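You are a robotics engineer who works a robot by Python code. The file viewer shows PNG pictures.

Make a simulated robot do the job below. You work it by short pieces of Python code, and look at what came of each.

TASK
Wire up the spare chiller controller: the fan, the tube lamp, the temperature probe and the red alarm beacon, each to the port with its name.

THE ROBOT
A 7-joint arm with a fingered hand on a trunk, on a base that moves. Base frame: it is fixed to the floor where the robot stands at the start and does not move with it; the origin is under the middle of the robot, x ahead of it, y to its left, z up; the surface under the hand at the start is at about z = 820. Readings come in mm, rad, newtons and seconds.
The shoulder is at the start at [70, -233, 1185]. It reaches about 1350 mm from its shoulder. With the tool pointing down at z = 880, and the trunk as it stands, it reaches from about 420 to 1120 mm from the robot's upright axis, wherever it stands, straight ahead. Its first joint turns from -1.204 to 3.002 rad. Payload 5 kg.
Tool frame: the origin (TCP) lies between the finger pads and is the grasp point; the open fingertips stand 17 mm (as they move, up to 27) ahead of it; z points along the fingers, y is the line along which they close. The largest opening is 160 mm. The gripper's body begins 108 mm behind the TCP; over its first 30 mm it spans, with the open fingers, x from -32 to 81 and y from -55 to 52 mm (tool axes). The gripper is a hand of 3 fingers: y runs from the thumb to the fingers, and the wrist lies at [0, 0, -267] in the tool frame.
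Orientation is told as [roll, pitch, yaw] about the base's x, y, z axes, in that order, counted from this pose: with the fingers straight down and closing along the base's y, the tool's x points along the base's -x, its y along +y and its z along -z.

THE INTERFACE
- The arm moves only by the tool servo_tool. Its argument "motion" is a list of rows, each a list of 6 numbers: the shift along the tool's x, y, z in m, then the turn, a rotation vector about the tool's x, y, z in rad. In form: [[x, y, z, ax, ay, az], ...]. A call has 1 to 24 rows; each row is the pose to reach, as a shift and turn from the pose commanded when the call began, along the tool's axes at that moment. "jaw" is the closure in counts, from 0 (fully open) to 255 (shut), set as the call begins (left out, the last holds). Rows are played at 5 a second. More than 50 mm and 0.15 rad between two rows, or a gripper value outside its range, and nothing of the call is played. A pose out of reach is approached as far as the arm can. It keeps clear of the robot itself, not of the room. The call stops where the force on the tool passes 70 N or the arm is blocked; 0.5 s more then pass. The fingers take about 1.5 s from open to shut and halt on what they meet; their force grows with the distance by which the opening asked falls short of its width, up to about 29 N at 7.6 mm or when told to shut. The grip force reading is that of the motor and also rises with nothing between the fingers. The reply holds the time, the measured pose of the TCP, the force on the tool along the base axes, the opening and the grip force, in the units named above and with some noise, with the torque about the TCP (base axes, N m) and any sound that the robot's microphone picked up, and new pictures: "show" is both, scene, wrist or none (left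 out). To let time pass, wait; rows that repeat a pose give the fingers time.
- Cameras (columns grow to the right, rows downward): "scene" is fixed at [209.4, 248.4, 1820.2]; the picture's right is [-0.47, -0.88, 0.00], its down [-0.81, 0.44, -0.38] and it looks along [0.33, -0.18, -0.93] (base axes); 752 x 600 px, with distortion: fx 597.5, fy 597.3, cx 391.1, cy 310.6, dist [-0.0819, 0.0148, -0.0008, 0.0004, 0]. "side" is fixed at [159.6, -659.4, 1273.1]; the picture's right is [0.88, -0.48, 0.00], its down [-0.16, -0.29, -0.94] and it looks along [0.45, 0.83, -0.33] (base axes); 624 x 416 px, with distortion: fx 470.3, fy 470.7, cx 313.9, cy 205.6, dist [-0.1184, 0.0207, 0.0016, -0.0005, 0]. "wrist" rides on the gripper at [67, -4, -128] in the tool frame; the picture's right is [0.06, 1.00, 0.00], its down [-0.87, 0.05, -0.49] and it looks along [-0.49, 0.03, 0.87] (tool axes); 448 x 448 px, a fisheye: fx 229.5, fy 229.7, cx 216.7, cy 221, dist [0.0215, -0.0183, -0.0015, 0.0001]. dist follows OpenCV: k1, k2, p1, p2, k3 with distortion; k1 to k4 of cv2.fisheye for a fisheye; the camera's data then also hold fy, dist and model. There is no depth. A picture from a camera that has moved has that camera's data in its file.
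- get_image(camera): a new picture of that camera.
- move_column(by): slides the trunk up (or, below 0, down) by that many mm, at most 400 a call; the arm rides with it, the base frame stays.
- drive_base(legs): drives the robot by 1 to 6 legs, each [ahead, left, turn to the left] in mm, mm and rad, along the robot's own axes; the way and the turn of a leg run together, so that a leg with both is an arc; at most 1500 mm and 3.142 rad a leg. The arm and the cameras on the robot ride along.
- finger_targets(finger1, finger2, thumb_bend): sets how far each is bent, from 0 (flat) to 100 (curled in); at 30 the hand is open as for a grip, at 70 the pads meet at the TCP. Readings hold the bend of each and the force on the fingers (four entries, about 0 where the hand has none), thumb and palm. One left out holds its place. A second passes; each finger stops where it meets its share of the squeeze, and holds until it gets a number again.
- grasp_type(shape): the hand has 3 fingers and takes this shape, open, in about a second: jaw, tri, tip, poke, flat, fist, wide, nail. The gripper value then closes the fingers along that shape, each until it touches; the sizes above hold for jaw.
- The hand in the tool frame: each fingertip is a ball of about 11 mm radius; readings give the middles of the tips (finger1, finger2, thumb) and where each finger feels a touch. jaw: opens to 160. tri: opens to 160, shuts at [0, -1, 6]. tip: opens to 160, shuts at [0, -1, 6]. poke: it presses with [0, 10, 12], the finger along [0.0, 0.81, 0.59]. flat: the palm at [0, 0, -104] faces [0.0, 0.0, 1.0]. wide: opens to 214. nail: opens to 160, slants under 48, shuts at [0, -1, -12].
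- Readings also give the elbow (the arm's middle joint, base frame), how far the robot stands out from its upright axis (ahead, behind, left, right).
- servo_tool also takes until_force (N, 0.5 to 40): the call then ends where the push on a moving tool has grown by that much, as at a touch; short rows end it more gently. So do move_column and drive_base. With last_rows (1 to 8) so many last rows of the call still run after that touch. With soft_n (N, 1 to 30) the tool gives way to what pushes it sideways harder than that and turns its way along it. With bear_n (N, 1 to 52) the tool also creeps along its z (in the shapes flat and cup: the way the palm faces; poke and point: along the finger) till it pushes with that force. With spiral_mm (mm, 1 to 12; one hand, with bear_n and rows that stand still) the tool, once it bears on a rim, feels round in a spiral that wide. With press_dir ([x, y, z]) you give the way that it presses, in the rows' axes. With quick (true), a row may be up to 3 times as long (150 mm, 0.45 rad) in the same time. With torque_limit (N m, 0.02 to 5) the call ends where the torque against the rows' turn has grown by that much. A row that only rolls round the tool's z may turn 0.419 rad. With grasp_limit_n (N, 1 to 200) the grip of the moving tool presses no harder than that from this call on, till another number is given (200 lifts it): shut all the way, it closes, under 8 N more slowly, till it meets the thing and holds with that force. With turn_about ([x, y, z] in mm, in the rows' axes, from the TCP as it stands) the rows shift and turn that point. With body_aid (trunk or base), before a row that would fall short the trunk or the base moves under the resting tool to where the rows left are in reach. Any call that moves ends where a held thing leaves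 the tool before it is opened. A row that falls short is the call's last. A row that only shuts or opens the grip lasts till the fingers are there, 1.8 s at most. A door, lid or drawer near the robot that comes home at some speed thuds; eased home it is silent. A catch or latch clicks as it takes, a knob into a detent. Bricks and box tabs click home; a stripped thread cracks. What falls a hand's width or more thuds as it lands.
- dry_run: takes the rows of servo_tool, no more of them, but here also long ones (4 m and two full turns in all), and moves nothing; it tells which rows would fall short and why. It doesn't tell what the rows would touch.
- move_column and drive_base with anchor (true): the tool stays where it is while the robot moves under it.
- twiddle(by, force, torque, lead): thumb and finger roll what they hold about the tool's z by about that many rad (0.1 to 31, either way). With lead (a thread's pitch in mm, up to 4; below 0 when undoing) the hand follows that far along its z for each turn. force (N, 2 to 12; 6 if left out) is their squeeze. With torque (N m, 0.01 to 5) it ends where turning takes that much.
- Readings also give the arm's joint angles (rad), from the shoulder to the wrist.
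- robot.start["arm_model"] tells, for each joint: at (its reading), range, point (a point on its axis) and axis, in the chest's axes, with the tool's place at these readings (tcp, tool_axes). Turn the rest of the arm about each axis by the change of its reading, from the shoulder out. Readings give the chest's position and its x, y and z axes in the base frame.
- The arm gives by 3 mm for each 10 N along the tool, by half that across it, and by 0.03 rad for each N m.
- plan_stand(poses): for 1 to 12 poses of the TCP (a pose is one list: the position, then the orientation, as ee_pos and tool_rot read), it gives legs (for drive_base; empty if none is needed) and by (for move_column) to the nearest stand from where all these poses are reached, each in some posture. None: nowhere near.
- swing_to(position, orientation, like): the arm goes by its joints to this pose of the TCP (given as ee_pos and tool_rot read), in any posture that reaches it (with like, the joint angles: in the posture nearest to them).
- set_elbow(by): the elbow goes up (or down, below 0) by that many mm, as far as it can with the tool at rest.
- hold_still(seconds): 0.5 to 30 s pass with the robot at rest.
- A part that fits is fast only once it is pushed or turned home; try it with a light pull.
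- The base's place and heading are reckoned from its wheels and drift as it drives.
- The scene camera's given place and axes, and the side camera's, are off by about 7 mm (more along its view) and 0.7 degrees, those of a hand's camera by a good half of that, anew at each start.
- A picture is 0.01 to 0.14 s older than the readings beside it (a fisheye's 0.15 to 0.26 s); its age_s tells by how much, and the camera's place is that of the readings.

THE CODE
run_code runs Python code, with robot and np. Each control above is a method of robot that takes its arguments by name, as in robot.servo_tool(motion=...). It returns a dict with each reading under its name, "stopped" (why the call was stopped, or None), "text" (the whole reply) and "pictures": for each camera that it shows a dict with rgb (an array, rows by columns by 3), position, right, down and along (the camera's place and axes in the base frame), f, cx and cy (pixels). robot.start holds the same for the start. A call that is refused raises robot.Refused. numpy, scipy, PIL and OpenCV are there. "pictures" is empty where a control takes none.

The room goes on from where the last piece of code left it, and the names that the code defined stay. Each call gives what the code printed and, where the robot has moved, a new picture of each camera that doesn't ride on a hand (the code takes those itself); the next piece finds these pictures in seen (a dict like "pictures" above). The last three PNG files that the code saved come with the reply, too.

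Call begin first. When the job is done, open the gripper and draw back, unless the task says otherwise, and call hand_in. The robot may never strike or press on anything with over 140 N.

Request:
begin()

```text
The code runs in /workdir/runs/start0.
time_s: 0.0
ee_pos: [633.5, 282.3, 1166.9]
tool_rot: [0.001, 0.001, -0.001]
wrist_force: [0.9, -0.2, -0.4]
torque: [0.0, 0.01, 0.02]
grip_width: 159.6
gripper_force: 0.0
shape: jaw
bend: [30.0, 30.0, 30.0]
finger forces: [0.1, 0.1, 0.0, 0.0, 0.0, 0.1]
fingertips: [[14.8, 90.3, 6.2], [-15.5, 90.2, 7.3], [-0.5, -92.3, 4.7]]
joint angles: [2.234, -0.105, -1.682, 1.466, -1.461, 0.672, 1.571]
elbow: [510.2, -135.5, 1525.5]
trunk travel left (down, up): [-575.0, 365.0]
robot x, y, heading: [-0.4, -0.7, -0.002]
stands out: [687.0, 280.0, 386.0, 310.0]
chest position: [4.9, -0.8, 1184.6]
chest axes: [[1.0, 0.0, -0.0043], [0.0, 1.0, 0.0005], [0.0043, -0.0005, 1.0]]
at 0 s; pictures: scene, side
```

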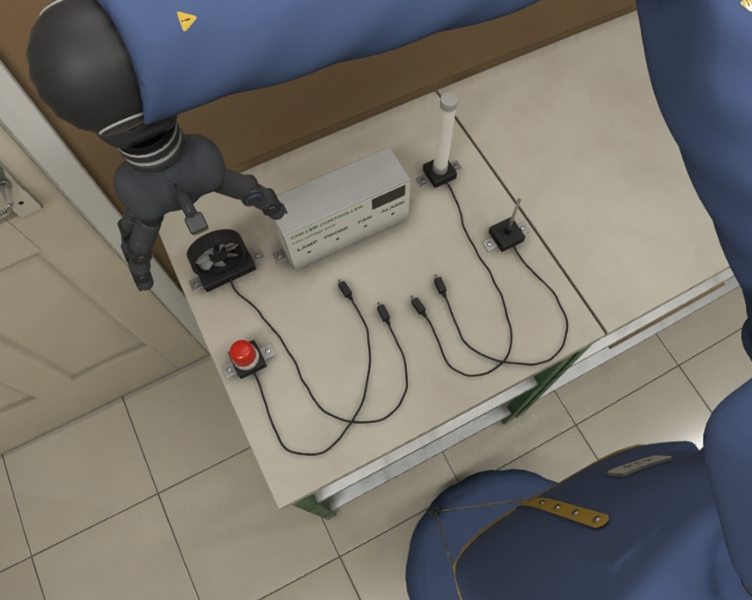

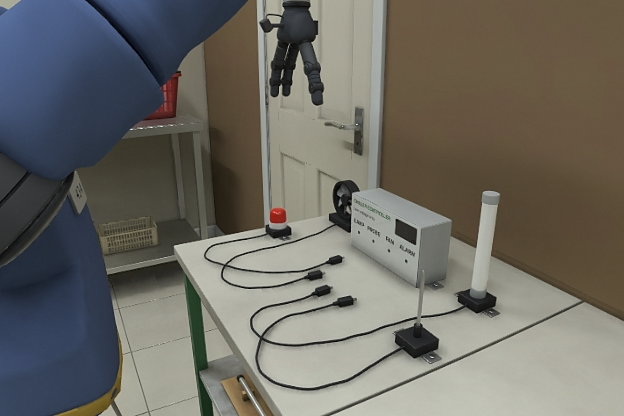

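```python
import numpy as np, cv2
from PIL import Image
print(robot.start.keys())
for k,v in robot.start['pictures'].items():
    print(k,{a:b for a,b in v.items() if a!='rgb'})
print(robot.start['arm_model'])
def save(p,name,box=None,s=3):
    im=p['rgb'] if isinstance(p,dict) else p
    if box: im=im[box[1]:box[3],box[0]:box[2]]
    im=cv2.resize(im,None,fx=s,fy=s,interpolation=cv2.INTER_CUBIC)
    Image.fromarray(im).save(name)
sc=robot.start['pictures']['scene']; sd=robot.start['pictures']['side']
save(sc,'a.png',(170,70,610,490),3)
save(sd,'b.png',(170,160,540,416),4)
r=robot.get_image(camera='wrist')
print(r.keys())
w=r['pictures']['wrist']; print({a:b for a,b in w.items() if a!='rgb'})
save(w,'c.png',None,2)
```

```text
dict_keys(['stopped', 'text', 'time_s', 'ee_pos', 'tool_rot', 'wrist_force', 'torque', 'grip_width', 'gripper_force', 'shape', 'bend', 'finger forces', 'fingertips', 'joint angles', 'elbow', 'trunk travel left (down, up)', 'robot x, y, heading', 'stands out', 'chest position', 'chest axes', 'pictures', 'arm_model'])
scene {'position': array([ 209.4,  248.4, 1820.2]), 'right': array([-0.4747, -0.8802,  0.    ]), 'down': array([-0.8145,  0.4393, -0.3791]), 'along': array([ 0.3337, -0.18  , -0.9254]), 'f': 597.5, 'cx': 391.1, 'cy': 310.6, 'fy': 597.3, 'dist': array([-0.0819,  0.0148, -0.0008,  0.0004,  0.    ]), 'model': 'radial', 'age_s': 0.05}
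wrist {'position': array([ 566.5,  279.8, 1293.1]), 'right': array([-0.0621,  0.998 ,  0.0011]), 'down': array([0.8696, 0.0535, 0.4909]), 'along': array([ 0.4899,  0.0315, -0.8712]), 'f': 229.5, 'cx': 216.7, 'cy': 221.0, 'fy': 229.7, 'dist': array([ 0.0215, -0.0183, -0.0015,  0.0001]), 'model': 'fisheye', 'age_s': 0.177}
side {'position': array([ 159.6, -659.4, 1273.1]), 'right': array([ 0.8767, -0.481 ,  0.    ]), 'down': array([-0.1579, -0.2878, -0.9446]), 'along': array([ 0.4544,  0.8281, -0.3282]), 'f': 470.3, 'cx': 313.9, 'cy': 205.6, 'fy': 470.7, 'dist': array([-0.1184,  0.0207,  0.0016, -0.0005,  0.    ]), 'model': 'radial', 'age_s': 0.042}
{'at': [2.23385, -0.10437, -1.68267, 1.46573, -1.46049, 0.67143, 1.56992], 'range': [[-1.15192, 2.96706], [-0.40143, 2.56563], [-2.56563, 2.56563], [0.03491, 2.51327], [-1.46608, 1.46608], [-2.00713, 2.00713], [-3.00197, 3.00197]], 'point': [[64.9, -144.7, 0.9], [64.9, -232.6, 0.9], [196.5, -215.0, 104.6], [503.2, -136.7, 340.8], [562.1, 284.9, 327.6], [621.3, 284.7, 254.3], [621.7, 284.7, 199.3]], 'axis': [[0.0, -1.0, 0.0005], [0.6189, -0.0004, -0.7855], [0.7812, 0.1045, 0.6154], [-0.6241, 0.1114, 0.7733], [0.7782, 0.0003, 0.628], [0.0006, 1.0, -0.0012], [0.0076, -0.0012, -1.0]], 'slides': [False, False, False, False, False, False, False], 'tcp': [623.3, 284.4, -12.4], 'tool_axes': [[-1.0, -0.0002, -0.0076], [-0.0002, 1.0, -0.0012], [0.0076, -0.0012, -1.0]]}
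dict_keys(['stopped', 'text', 'taken', 'pictures'])
{'position': array([ 566.5,  279.8, 1293.1]), 'right': array([-0.0621,  0.998 ,  0.0011]), 'down': array([0.8696, 0.0535, 0.4909]), 'along': array([ 0.4899,  0.0315, -0.8712]), 'f': 229.5, 'cx': 216.7, 'cy': 221.0, 'fy': 229.7, 'dist': array([ 0.0215, -0.0183, -0.0015,  0.0001]), 'model': 'fisheye', 'age_s': 0.177}
at 0 s; pictures: a.png, b.png, c.png
```

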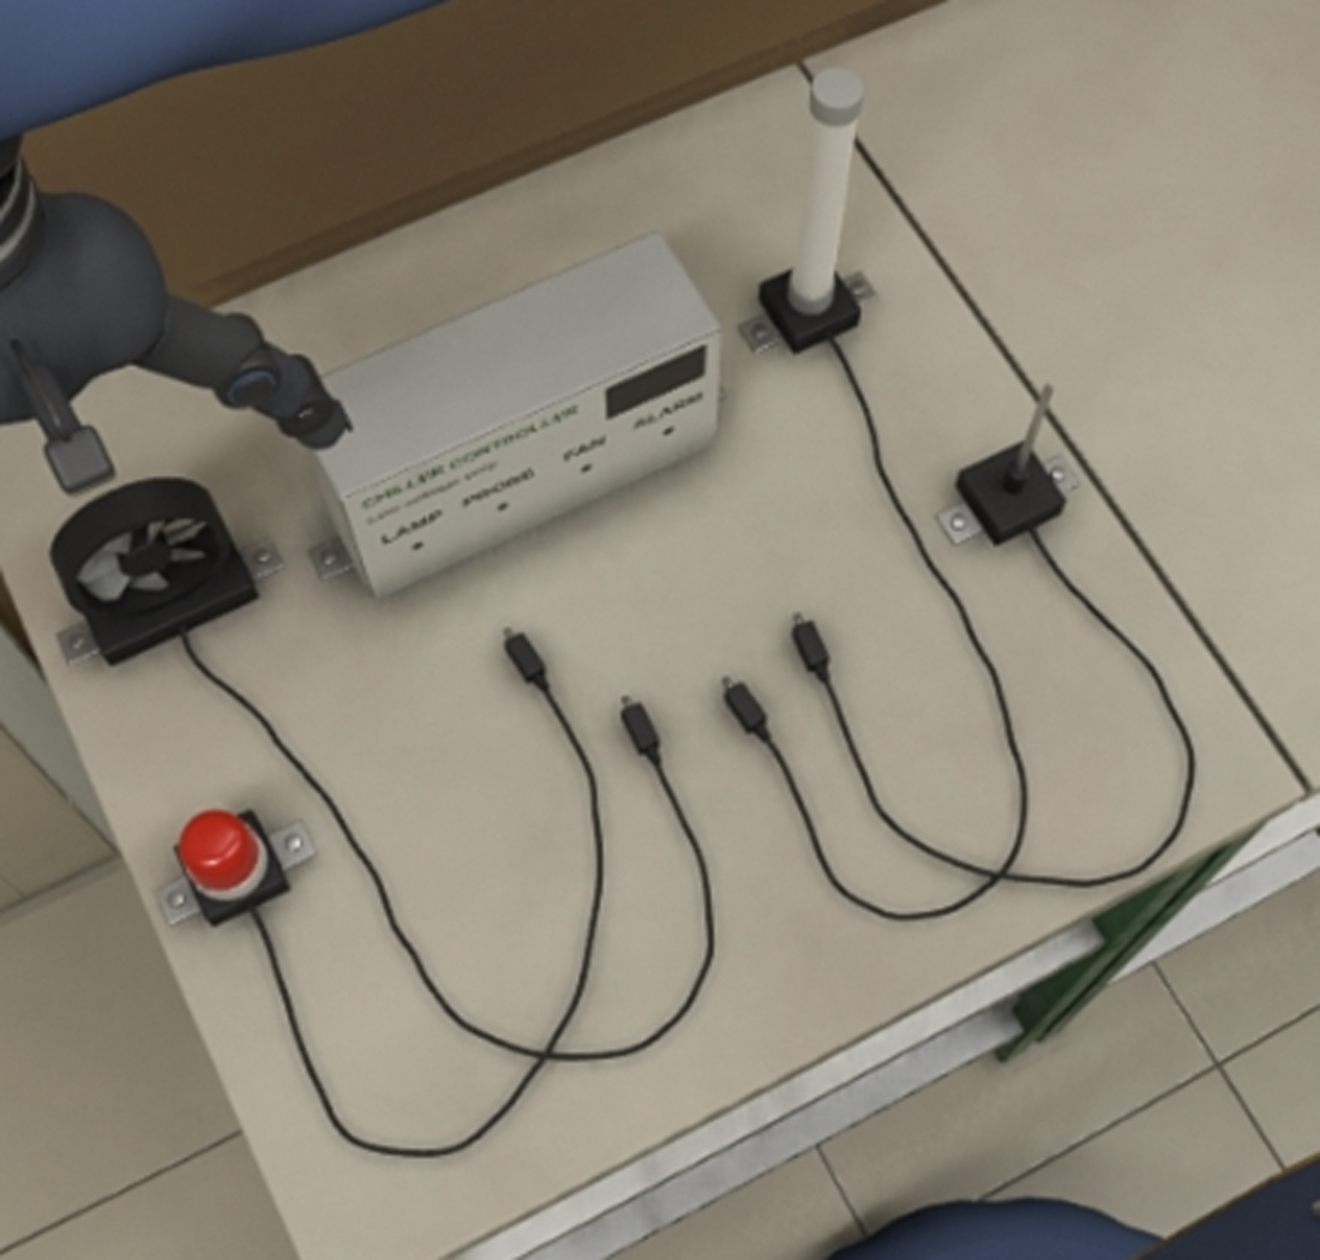

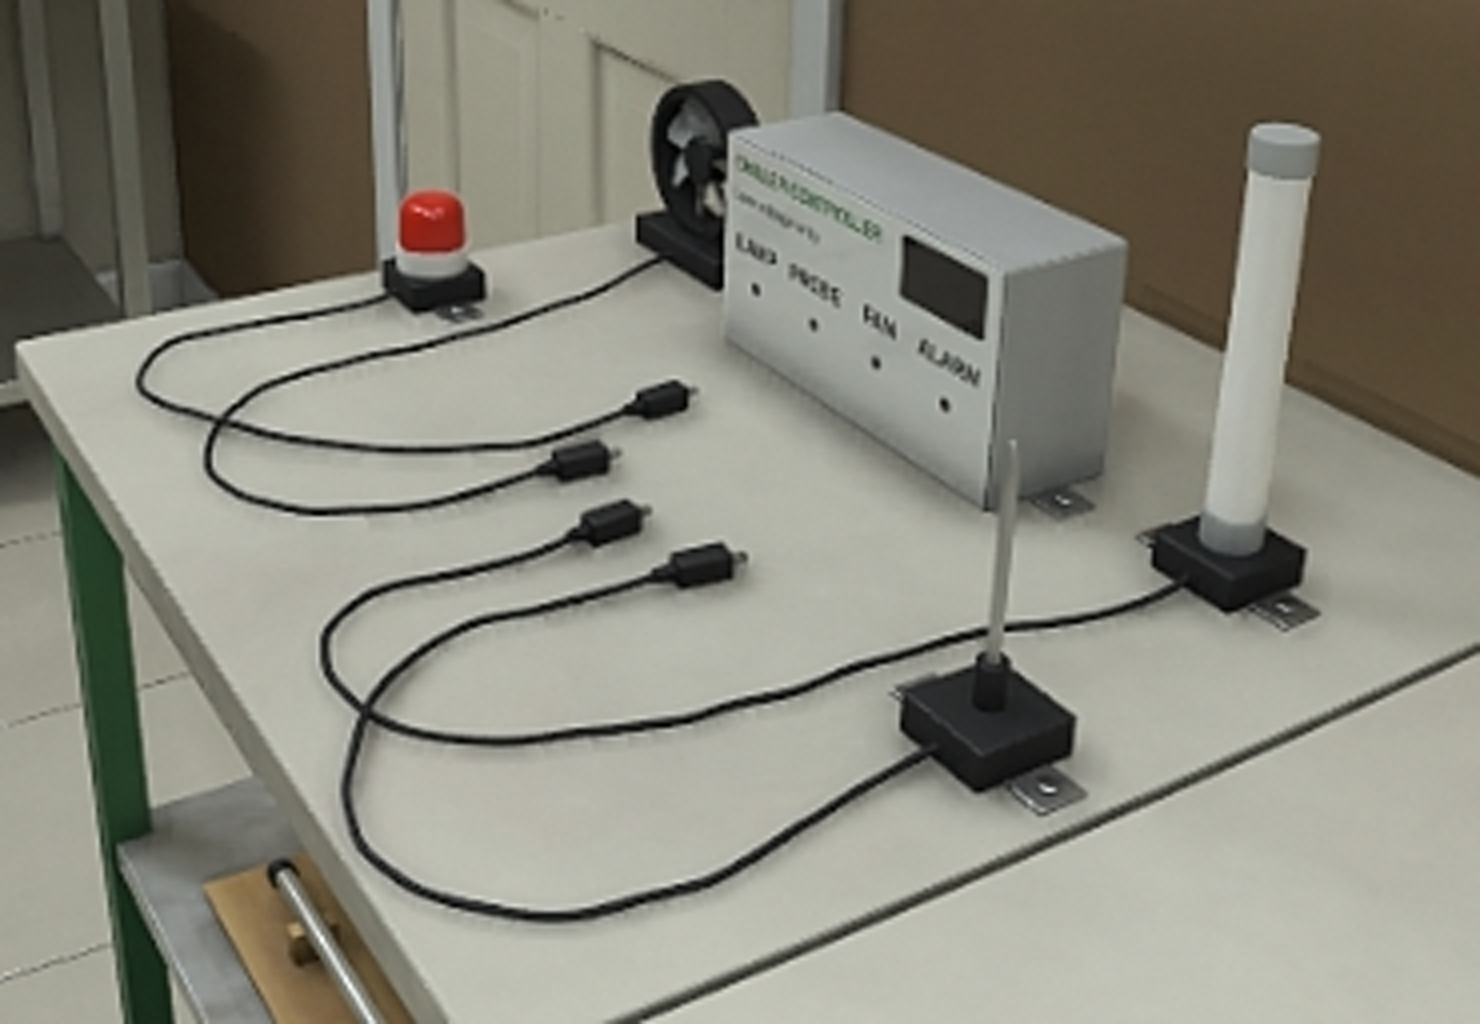

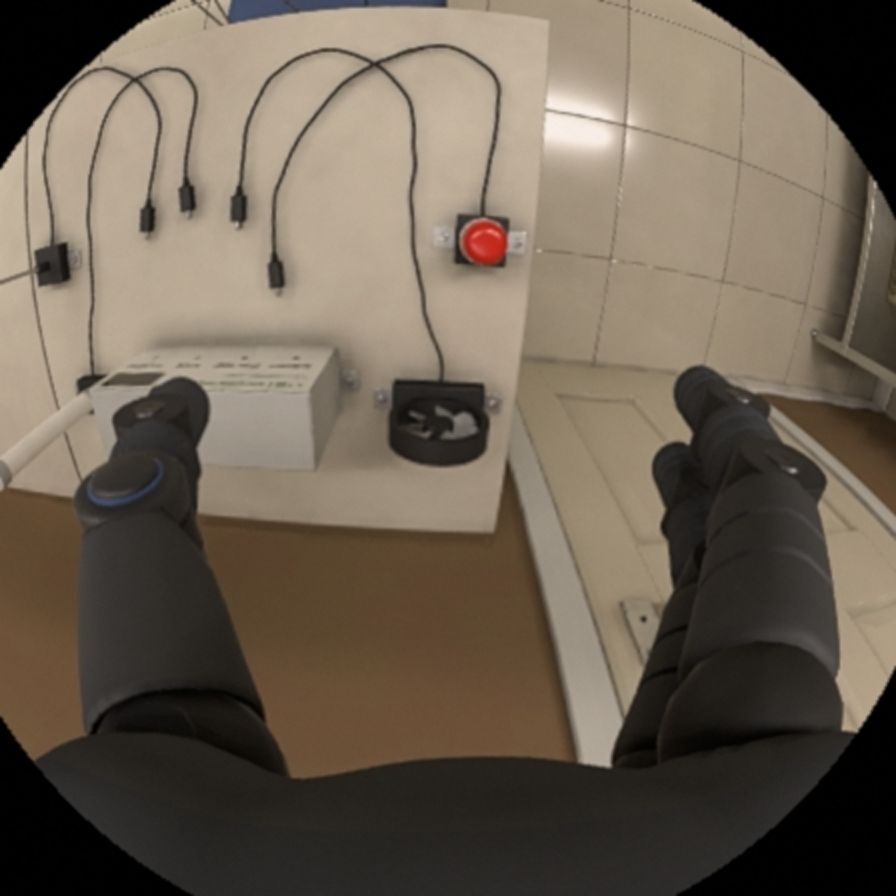

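```python
from scipy.spatial.transform import Rotation as Rot
def K(p): return np.array([[p['f'],0,p['cx']],[0,p['fy'],p['cy']],[0,0,1]],float)
def Rc(p):
    M=np.stack([p['right'],p['down'],p['along']],1); U,S,V=np.linalg.svd(M); return U@V
def ray(p,u,v):
    pt=np.array([[[u,v]]],float)
    if p['model']=='fisheye':
        x=(u-p['cx'])/p['f']; y=(v-p['cy'])/p['fy']; rd=np.hypot(x,y); th=rd; k=p['dist']
        for _ in range(20):
            th=rd/(1+k[0]*th**2+k[1]*th**4+k[2]*th**6+k[3]*th**8)
        d=np.array([np.sin(th)*x/max(rd,1e-9),np.sin(th)*y/max(rd,1e-9),np.cos(th)])
    else:
        x,y=cv2.undistortPoints(pt,K(p),np.array(p['dist']))[0,0]; d=np.array([x,y,1.])
    d=Rc(p)@d
    return np.array(p['position'],float),d/np.linalg.norm(d)
def proj(p,X):
    X=np.atleast_2d(np.array(X,float)); c=(X-p['position'])@Rc(p)
    if p['model']=='fisheye':
        r=np.hypot(c[:,0],c[:,1]); th=np.arctan2(r,c[:,2]); k=p['dist']
        td=th*(1+k[0]*th**2+k[1]*th**4+k[2]*th**6+k[3]*th**8)
        o=np.stack([p['cx']+p['f']*td*c[:,0]/np.maximum(r,1e-9),p['cy']+p['fy']*td*c[:,1]/np.maximum(r,1e-9)],1)
    else:
        o=cv2.projectPoints(c,np.zeros(3),np.zeros(3),K(p),np.array(p['dist']))[0][:,0]
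    return o[0] if len(o)==1 else o
def onz(p,u,v,z):
    o,d=ray(p,u,v); return o+d*(z-o[2])/d[2]
def tri(obs):
    A=np.zeros((3,3));b=np.zeros(3);rs=[ray(*o) for o in obs]
    for o,d in rs:
        M=np.eye(3)-np.outer(d,d);A+=M;b+=M@o
    X=np.linalg.solve(A,b)
    return X,[round(float(np.linalg.norm(np.cross(X-o,d))),1) for o,d in rs]
np.set_printoptions(precision=2,suppress=True,linewidth=150)
S=lambda x,y:(sc,170+(x+.5)/3-.5,70+(y+.5)/3-.5)
D=lambda x,y:(sd,170+(x+.5)/4-.5,160+(y+.5)/4-.5)
W=lambda x,y:(w,(x+.5)/2-.5,(y+.5)/2-.5)
pts={'LAMP':[S(418,546),D(756,289),W(296,358)],'PROBE':[S(503,507),D(813,324),W(246,358)],'FAN':[S(587,468),D(876,363),W(198,358)],'ALARM':[S(669,431),D(945,405),W(157,359)],
'A':[S(524,657),D(662,399),W(276,272)],'B':[S(639,727),D(580,461),W(238,207)],'C':[S(745,707),D(611,522),W(187,198)],'D':[S(811,644),D(701,565),W(148,218)],
'Atip':[S(507,630),D(696,389),W(279,294)],'Btip':[S(625,698),D(620,453),W(238,228)],'Ctip':[S(726,680),D(650,511),W(189,217)],'Dtip':[S(797,616),D(746,556),W(148,237)],
'topFL':[S(343,497),D(728,133)],'topFR':[S(720,329),D(1002,274)],'topBR':[S(657,234),D(1127,241)],'botFL':[S(378,598),D(725,342)],'botFR':[S(716,445),D(988,510)],
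'lamptop':[S(836,92),D(1283,134)],'probetop':[S(1047,385),D(1013,440)],'beacontop':[S(215,843),D(433,197)],'tablecorner':[(sc,280,508),D(17,345)]}
for k,v in pts.items(): print(k,*tri(v),tri(v[:2])[0])
```

```text
LAMP [717.96 146.37 871.91] [7.6, 1.7, 6.4] [715.74 141.04 876.13]
PROBE [718.47  91.   871.  ] [8.5, 2.4, 7.0] [714.89  85.09 876.47]
FAN [718.47  34.26 870.67] [8.7, 3.1, 6.8] [714.35  28.76 876.6 ]
ALARM [719.12 -21.23 869.51] [9.6, 3.6, 7.7] [713.64 -27.08 876.76]
A [638.54 117.32 834.68] [7.3, 0.8, 6.6] [637.83 112.52 838.48]
B [567.04  77.16 833.63] [6.4, 1.5, 5.5] [565.69  72.66 837.65]
C [550.2   15.93 832.72] [6.7, 2.0, 5.9] [547.63  11.11 838.16]
D [566.57 -38.06 832.44] [8.3, 2.5, 7.2] [563.52 -43.43 839.27]
Atip [661.05 118.99 834.17] [7.4, 1.0, 6.8] [659.16 113.43 838.82]
Btip [588.86  75.87 832.71] [6.5, 1.3, 5.9] [586.96  70.96 837.27]
Ctip [571.56  17.16 832.  ] [6.7, 1.8, 6.1] [568.99  12.23 837.49]
Dtip [588.27 -40.4  831.49] [8.0, 2.3, 7.4] [584.96 -45.9  838.56]
topFL [717.39 174.34 958.27] [4.5, 4.5] [717.39 174.34 958.27]
topFR [714.49 -60.31 957.56] [5.4, 5.4] [714.49 -60.31 957.56]
topBR [791.02 -60.29 958.89] [4.1, 4.1] [791.02 -60.29 958.89]
botFL [718.28 173.16 831.26] [4.1, 4.1] [718.28 173.16 831.26]
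botFR [714.36 -61.42 834.81] [2.6, 2.6] [714.36 -61.42 834.81]
lamptop [ 770.85 -161.36 1044.31] [4.7, 4.7] [ 770.85 -161.36 1044.31]
probetop [ 593.31 -202.9   965.02] [3.0, 3.0] [ 593.31 -202.9   965.02]
beacontop [597.21 318.23 893.88] [0.2, 0.2] [597.21 318.23 893.88]
tablecorner [351.93 373.82 826.45] [0.5, 0.5] [351.93 373.82 826.45]
at 0 s; pictures: none, as the robot has not moved
```

```python
def brief(r):
    print({k:r.get(k) for k in ['stopped','time_s','ee_pos','tool_rot','wrist_force','torque','grip_width','gripper_force','fingertips','finger forces','bend']})
ims=[];ims2=[]
for sh in ['tri','tip','nail']:
    r=robot.grasp_type(shape=sh); print(sh); brief(r)
    for j in [200,230]:
        r=robot.servo_tool(motion=[[0]*6]*2,jaw=j,show='both'); print(j,r['grip_width'],r['fingertips'],r['bend'])
    ims.append(r['pictures']['wrist']['rgb'])
    ims2.append(robot.get_image(camera='side')['pictures']['side']['rgb'][0:130,235:365])
print(r['text'])
save(np.hstack(ims),'a.png',None,1.3); save(np.hstack(ims2),'b.png',None,4)
```

```text
tri
{'stopped': None, 'time_s': 0.9, 'ee_pos': [633.9, 282.2, 1167.0], 'tool_rot': [0.001, 0.001, -0.001], 'wrist_force': [0.4, 0.2, -0.6], 'torque': [-0.01, -0.01, 0.02], 'grip_width': 159.6, 'gripper_force': 0.0, 'fingertips': [[14.8, 90.3, 6.2], [-15.5, 90.2, 7.3], [-0.5, -92.3, 4.7]], 'finger forces': [0.0, 0.0, 0.1, 0.0, 0.1, 0.1], 'bend': [30.0, 30.0, 30.0]}
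200 35.4 [[15.1, 28.6, 6.5], [-15.6, 27.8, 6.1], [0.2, -29.1, 4.9]] [61.0, 61.0, 61.0]
230 14.6 [[15.4, 17.6, 6.4], [-14.9, 17.3, 6.0], [-0.3, -17.0, 3.5]] [67.0, 67.0, 67.0]
tip
{'stopped': None, 'time_s': 6.4, 'ee_pos': [631.4, 284.7, 1167.5], 'tool_rot': [0.001, 0.001, -0.001], 'wrist_force': [0.1, 0.2, 0.8], 'torque': [0.0, 0.0, 0.0], 'grip_width': 159.3, 'gripper_force': 0.0, 'fingertips': [[14.6, 88.5, 6.7], [-15.2, 89.1, 7.1], [0.4, -90.3, 6.5]], 'finger forces': [0.0, 0.0, 0.0, 0.1, 0.0, 0.1], 'bend': [31.0, 31.0, 32.0]}
200 34.4 [[14.3, 27.0, 5.7], [-14.7, 27.3, 6.2], [0.1, -29.1, 4.5]] [62.0, 62.0, 61.0]
230 15.7 [[15.4, 17.2, 5.9], [-14.3, 17.9, 5.9], [0.2, -20.3, 5.6]] [66.0, 66.0, 66.0]
nail
{'stopped': None, 'time_s': 11.5, 'ee_pos': [631.4, 284.7, 1167.5], 'tool_rot': [0.001, 0.001, -0.001], 'wrist_force': [0.0, -0.1, 0.2], 'torque': [-0.01, -0.01, 0.02], 'grip_width': 149.8, 'gripper_force': 0.0, 'fingertips': [[14.6, 87.8, 6.0], [-14.8, 88.3, 7.5], [-0.6, -88.9, 6.1]], 'finger forces': [0.0, 0.0, 0.0, 0.0, 0.0, 0.1], 'bend': [31.0, 31.0, 33.0]}
200 34.0 [[15.5, 27.3, -12.1], [-15.3, 27.3, -11.5], [0.2, -28.9, -12.7]] [67.0, 67.0, 52.0]
230 13.8 [[14.8, 17.6, -11.9], [-14.9, 18.0, -12.3], [-0.5, -19.9, -13.6]] [72.0, 72.0, 57.0]
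time_s: 16.1
ee_pos: [631.4, 284.7, 1167.5]
tool_rot: [0.001, 0.001, -0.001]
wrist_force: [-0.8, -0.4, -0.3]
mean force: [0.2, -0.08, 0.21]
torque: [0.01, 0.01, -0.02]
grip_width: 13.8
gripper_force: 0.0
shape: nail
bend: [72.0, 72.0, 57.0]
finger forces: [0.0, 0.1, 0.0, 0.0, 0.2, 0.0]
fingertips: [[14.8, 17.6, -11.9], [-14.9, 18.0, -12.3], [-0.5, -19.9, -13.6]]
joint angles: [2.234, -0.105, -1.681, 1.464, -1.461, 0.674, 1.571]
elbow: [509.5, -135.6, 1524.1]
joints allow a turn about the tool's z of: [1.396, -4.538]
trunk travel left (down, up): [-575.0, 365.0]
robot x, y, heading: [-0.4, -0.7, -0.002]
stands out: [686.0, 280.0, 366.0, 310.0]
chest position: [4.9, -0.8, 1184.6]
chest axes: [[1.0, 0.0, -0.0043], [0.0, 1.0, 0.0005], [0.0043, -0.0005, 1.0]]
at 16 s; pictures: scene, side, a.png, b.png
```

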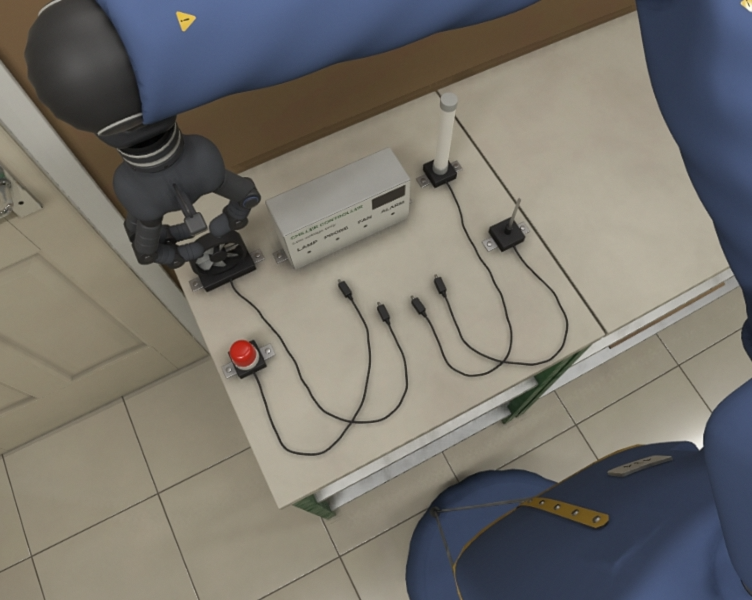

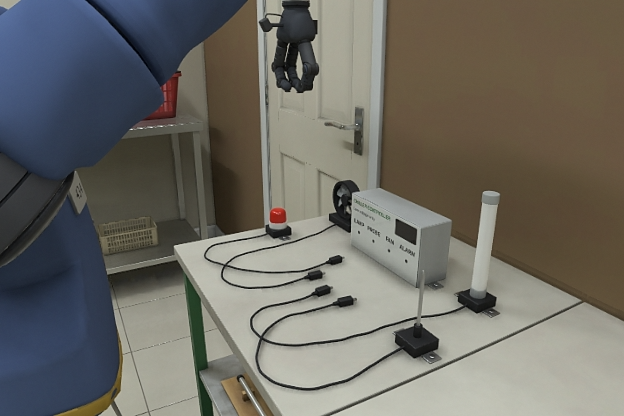

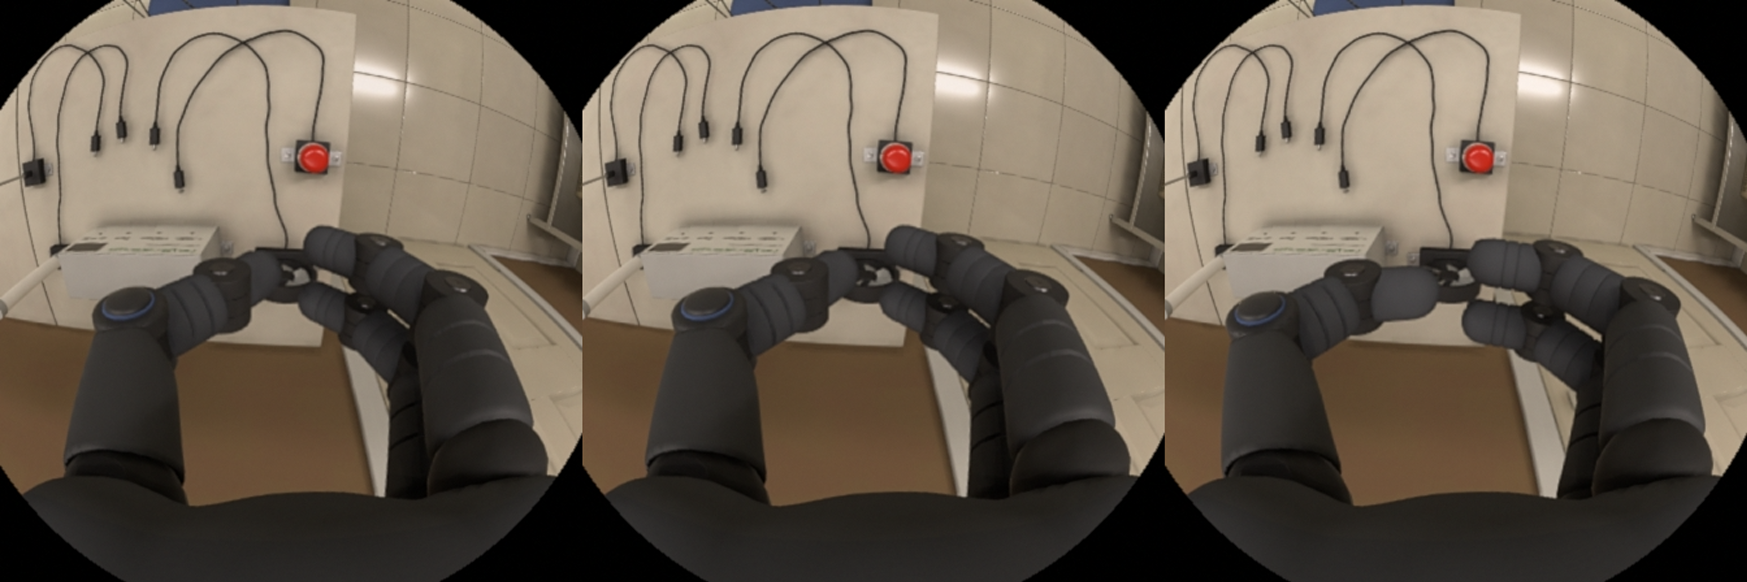

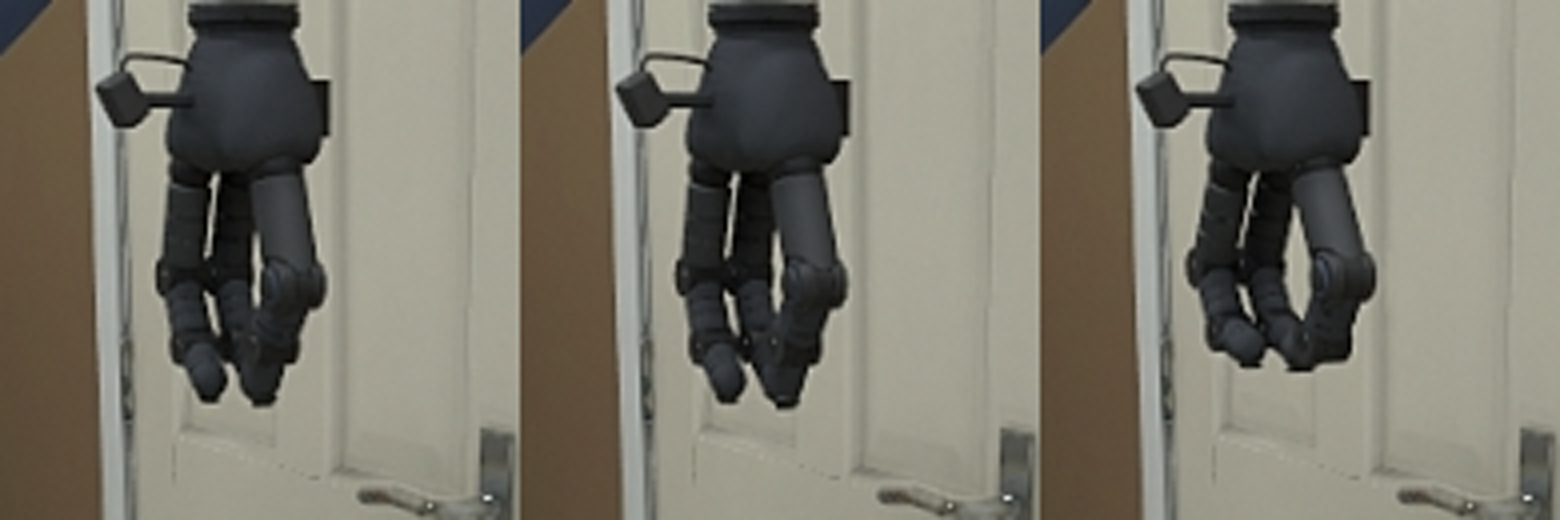

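```python
R0=np.diag([-1.,1,-1])
def RM(rpy): return Rot.from_euler('xyz',rpy).as_matrix()@R0
def RPY(M): return Rot.from_matrix(M@R0).as_euler('xyz')
last=r
def call(fn,**k):
    global last
    r=getattr(robot,fn)(**k)
    if 'ee_pos' in r: last=r
    return r
def pose(r=None):
    r=r or last
    return np.array(r['ee_pos'],float),RM(r['tool_rot'])
def rows_to(P,M,step=35,astep=0.11,cur=None,n=None):
    p0,M0=cur or pose()
    d=M0.T@(np.array(P,float)-p0); rv=Rot.from_matrix(M0.T@M).as_rotvec()
    n=n or int(max(1,np.ceil(np.linalg.norm(d)/step),np.ceil(np.linalg.norm(rv)/astep)))
    return [list(np.r_[d/1000,rv]*(i+1)/n) for i in range(n)]
def st(r=None):
    r=r or last
    print('t',r['time_s'],'pos',r['ee_pos'],'rot',r['tool_rot'],'F',r.get('mean force',r['wrist_force']),'T',r['torque'],'w',r['grip_width'],'gf',r['gripper_force'],'STOP' if r['stopped'] else '',r['stopped'] or '')
def goto(P,rpy,step=35,astep=0.11,quiet=False,**k):
    M=RM(rpy) if np.ndim(rpy)==1 else rpy
    while True:
        rows=rows_to(P,M,step,astep)
        more=len(rows)>22
        rr=rows[:22] if more else rows+[rows[-1]]*2
        r=call('servo_tool',motion=rr,**k)
        if r['stopped'] or not more: break
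    if not quiet or r['stopped']: st(r)
    return r
def dry(P,rpy):
    M=RM(rpy) if np.ndim(rpy)==1 else rpy
    print(P,rpy,robot.dry_run(motion=rows_to(P,M,n=12))['text'])
r=call('grasp_type',shape='jaw')
for P,o in [([620,100,1000],[0,0,0]),([600,60,900],[0,0,0]),([560,0,850],[0,-0.5,0]),([700,140,875],[0,-0.5,0]),([700,-20,875],[0,-0.5,0]),([550,16,835],[0,-0.5,0.43]),([550,16,835],[0,-0.5,-0.43])]:
    dry(P,o)
```

```text
[620, 100, 1000] [0, 0, 0] every row is in reach
fingertips at the last pose, as now bent (base frame): [[606.0, 188.0, 993.0], [636.0, 188.0, 993.0], [621.0, 9.0, 995.0]]
[600, 60, 900] [0, 0, 0] every row is in reach
fingertips at the last pose, as now bent (base frame): [[586.0, 148.0, 893.0], [616.0, 148.0, 893.0], [601.0, -31.0, 895.0]]
[560, 0, 850] [0, -0.5, 0] every row is in reach
fingertips at the last pose, as now bent (base frame): [[551.0, 87.0, 837.0], [578.0, 87.0, 851.0], [564.0, -92.0, 845.0]]
[700, 140, 875] [0, -0.5, 0] every row is in reach
fingertips at the last pose, as now bent (base frame): [[691.0, 228.0, 862.0], [718.0, 228.0, 876.0], [704.0, 49.0, 870.0]]
[700, -20, 875] [0, -0.5, 0] every row is in reach
fingertips at the last pose, as now bent (base frame): [[691.0, 68.0, 862.0], [718.0, 68.0, 877.0], [704.0, -111.0, 871.0]]
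[550, 16, 835] [0, -0.5, 0.43] every row is in reach
fingertips at the last pose, as now bent (base frame): [[505.0, 91.0, 822.0], [529.0, 102.0, 836.0], [592.0, -66.0, 830.0]]
[550, 16, 835] [0, -0.5, -0.43] every row is in reach
fingertips at the last pose, as now bent (base frame): [[579.0, 99.0, 822.0], [603.0, 89.0, 836.0], [517.0, -69.0, 830.0]]
at 17 s; pictures: scene, side
```

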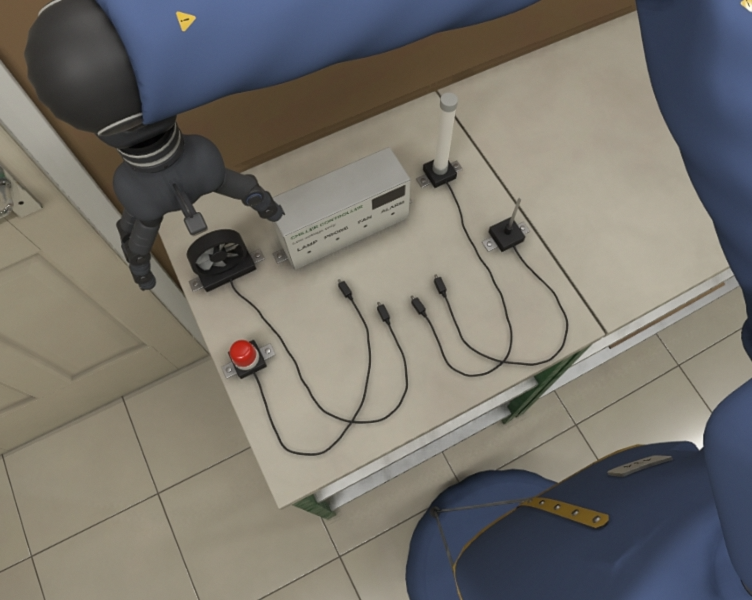

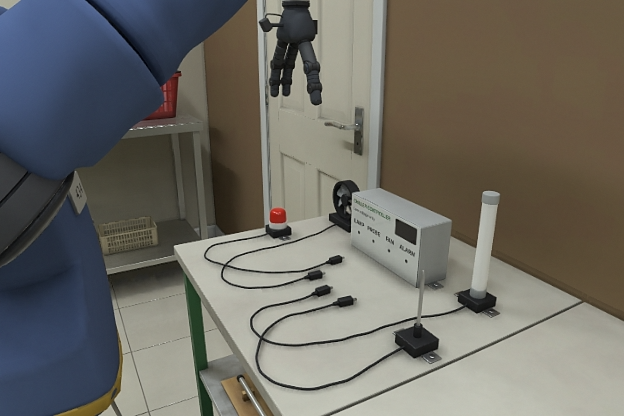

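```python
views={}
def snap(name=None,n=4,cam='wrist'):
    r=call('hold_still',seconds=0.5)
    ps=[robot.get_image(camera=cam)['pictures'][cam] for _ in range(n)]
    p=dict(ps[-1]); p['rgb']=np.mean([q['rgb'].astype(float) for q in ps],0).round().astype(np.uint8)
    for k in ['position','right','down','along']: p[k]=np.mean([q[k] for q in ps],0)
    p['ee']=np.array(r['ee_pos']); p['rot']=np.array(r['tool_rot']); p['tips']=np.array(r['fingertips'])
    p['spread']=np.std([q['position'] for q in ps],0)
    if name: views[name]=p
    return p
goto([600,70,1020],[0,0,0])
p=snap('v1'); print(p['spread'],p['position'],p['ee'],p['rot']); save(p,'a.png',None,2.5)
goto([620,60,900],[0,-0.35,0])
p=snap('v2'); print(p['spread'],p['position'],p['ee'],p['rot']); save(p,'b.png',None,2.5)
```

```text
t 19.2 pos [599.2, 68.0, 1022.2] rot [0.003, 0.001, -0.001] F [0.03, -0.6, -0.14] T [0.02, -0.01, 0.0] w 159.4 gf 0.2  
[0. 0. 0.] [ 531.9   63.5 1150. ] [ 599.5   66.2 1021.8] [ 0.  0. -0.]
t 21.3 pos [621.7, 62.6, 898.9] rot [0.002, -0.353, 0.002] F [0.71, -0.05, -0.54] T [0.01, -0.01, -0.01] w 159.4 gf 0.1  
[0. 0. 0.] [513.3  57.7 995.2] [621.7  62.6 898.8] [ 0.   -0.35  0.  ]
at 22 s; pictures: scene, side, a.png, b.png
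```

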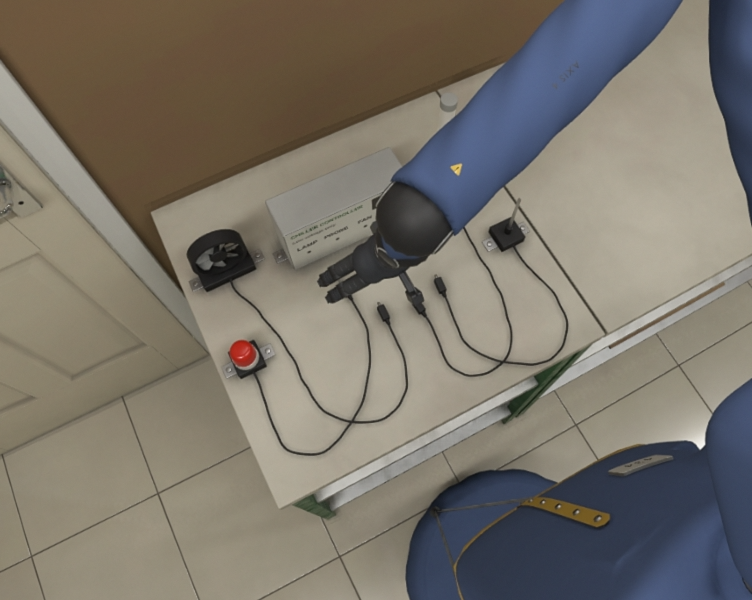

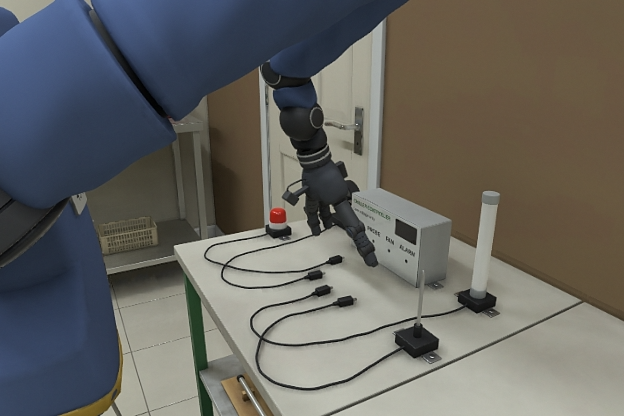

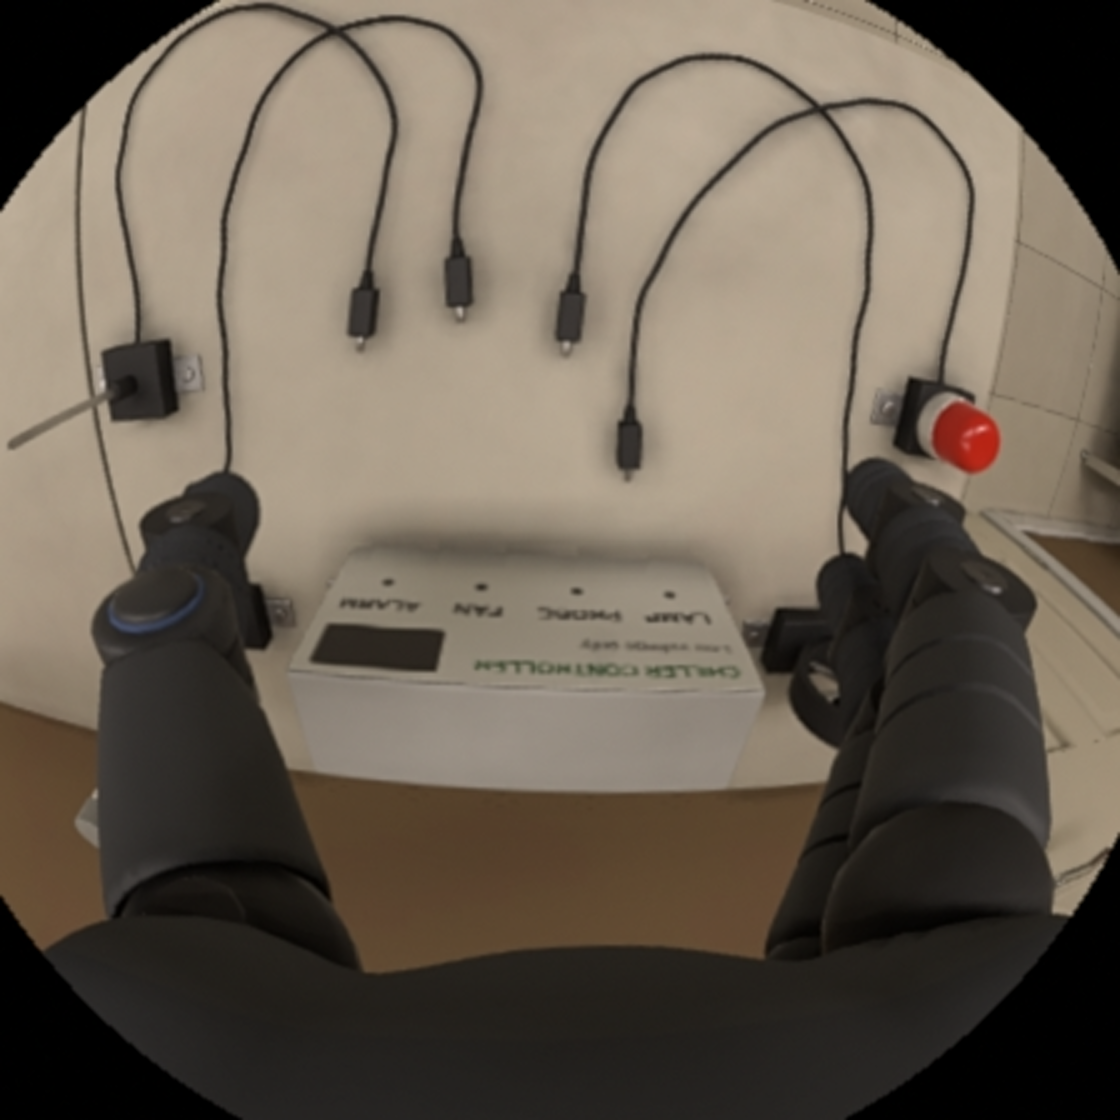

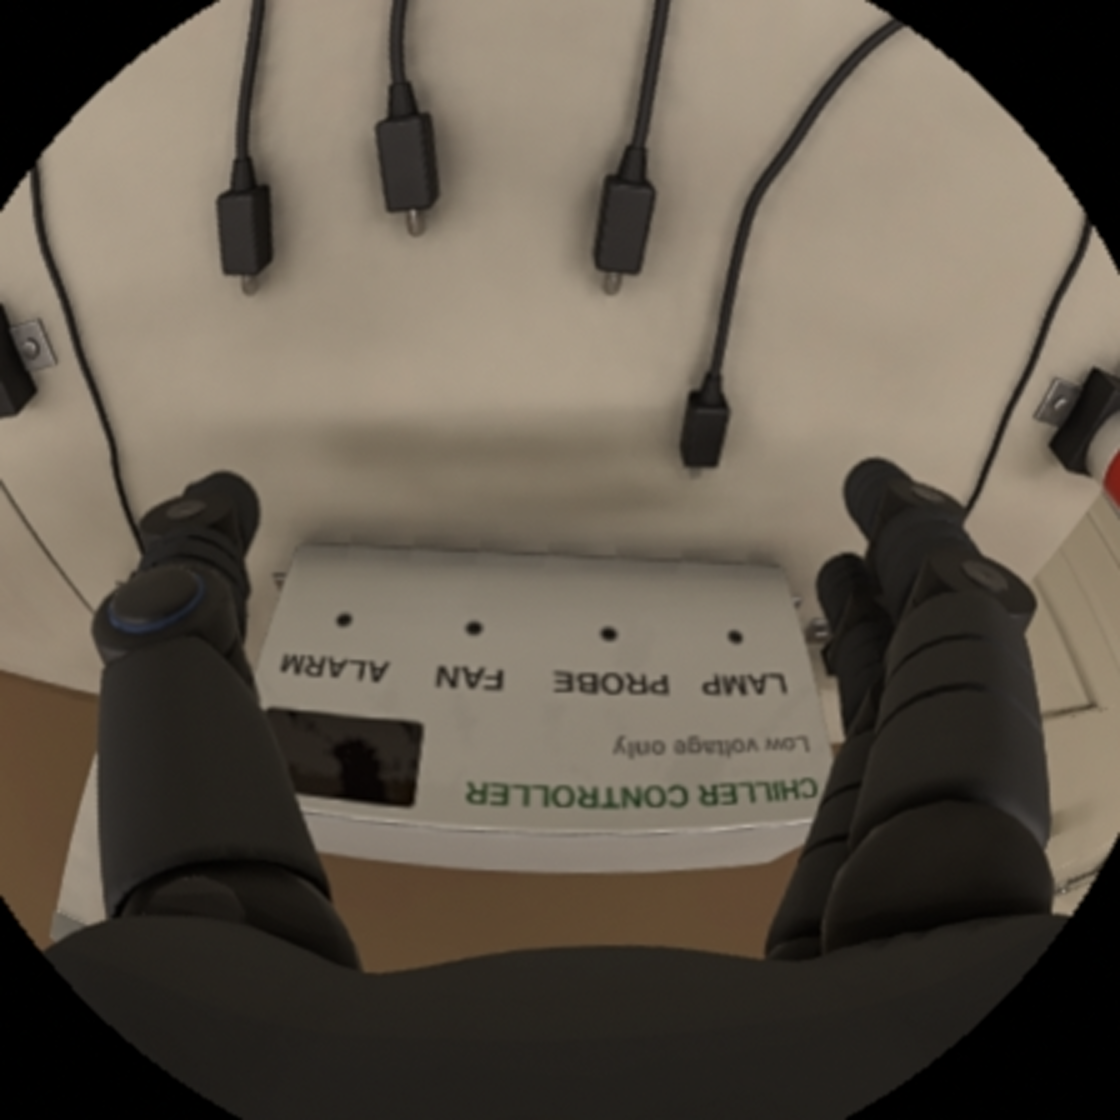

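```python
np.set_printoptions(precision=3,suppress=True,linewidth=150)
pl=[('v3',[660,60,890],[0,-0.7,0]),('v4',[640,110,890],[0,-0.5,0.4]),('v5',[640,20,890],[0,-0.5,-0.4]),('v6',[610,60,875],[0,0,0]),('v7',[590,40,900],[0,0.0,0.7]),('v8',[590,80,900],[0,0,-0.7])]
for n,P,o in pl:
    goto(P,o); snap(n)
save(np.vstack([np.hstack([views[n]['rgb'] for n in ['v3','v4','v5']]),np.hstack([views[n]['rgb'] for n in ['v6','v7','v8']])]),'a.png',None,1.4)
```

```text
t 23.1 pos [660.4, 58.5, 890.2] rot [-0.007, -0.698, 0.005] F [0.57, 0.01, 0.51] T [0.02, 0.01, -0.04] w 159.4 gf 0.0  
t 25.0 pos [639.4, 110.6, 891.4] rot [-0.001, -0.5, 0.4] F [-0.66, 0.46, -0.4] T [-0.02, 0.01, 0.02] w 159.4 gf 0.0  
t 27.6 pos [640.5, 19.1, 888.5] rot [0.0, -0.5, -0.399] F [-0.28, 0.04, -0.93] T [-0.04, 0.0, 0.03] w 159.4 gf 0.1  
t 29.8 pos [609.3, 62.2, 874.6] rot [0.001, -0.008, 0.003] F [-0.29, 0.59, 0.41] T [0.02, 0.02, 0.01] w 159.4 gf 0.0  
t 32.5 pos [589.7, 38.1, 901.2] rot [-0.001, 0.003, 0.698] F [0.08, 0.25, -0.18] T [0.02, 0.01, 0.01] w 159.4 gf 0.1  
t 36.1 pos [590.0, 82.3, 897.8] rot [0.002, -0.002, -0.701] F [0.21, 0.5, 0.29] T [-0.03, 0.04, 0.02] w 159.4 gf 0.1
at 37 s; pictures: scene, side, a.png
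```

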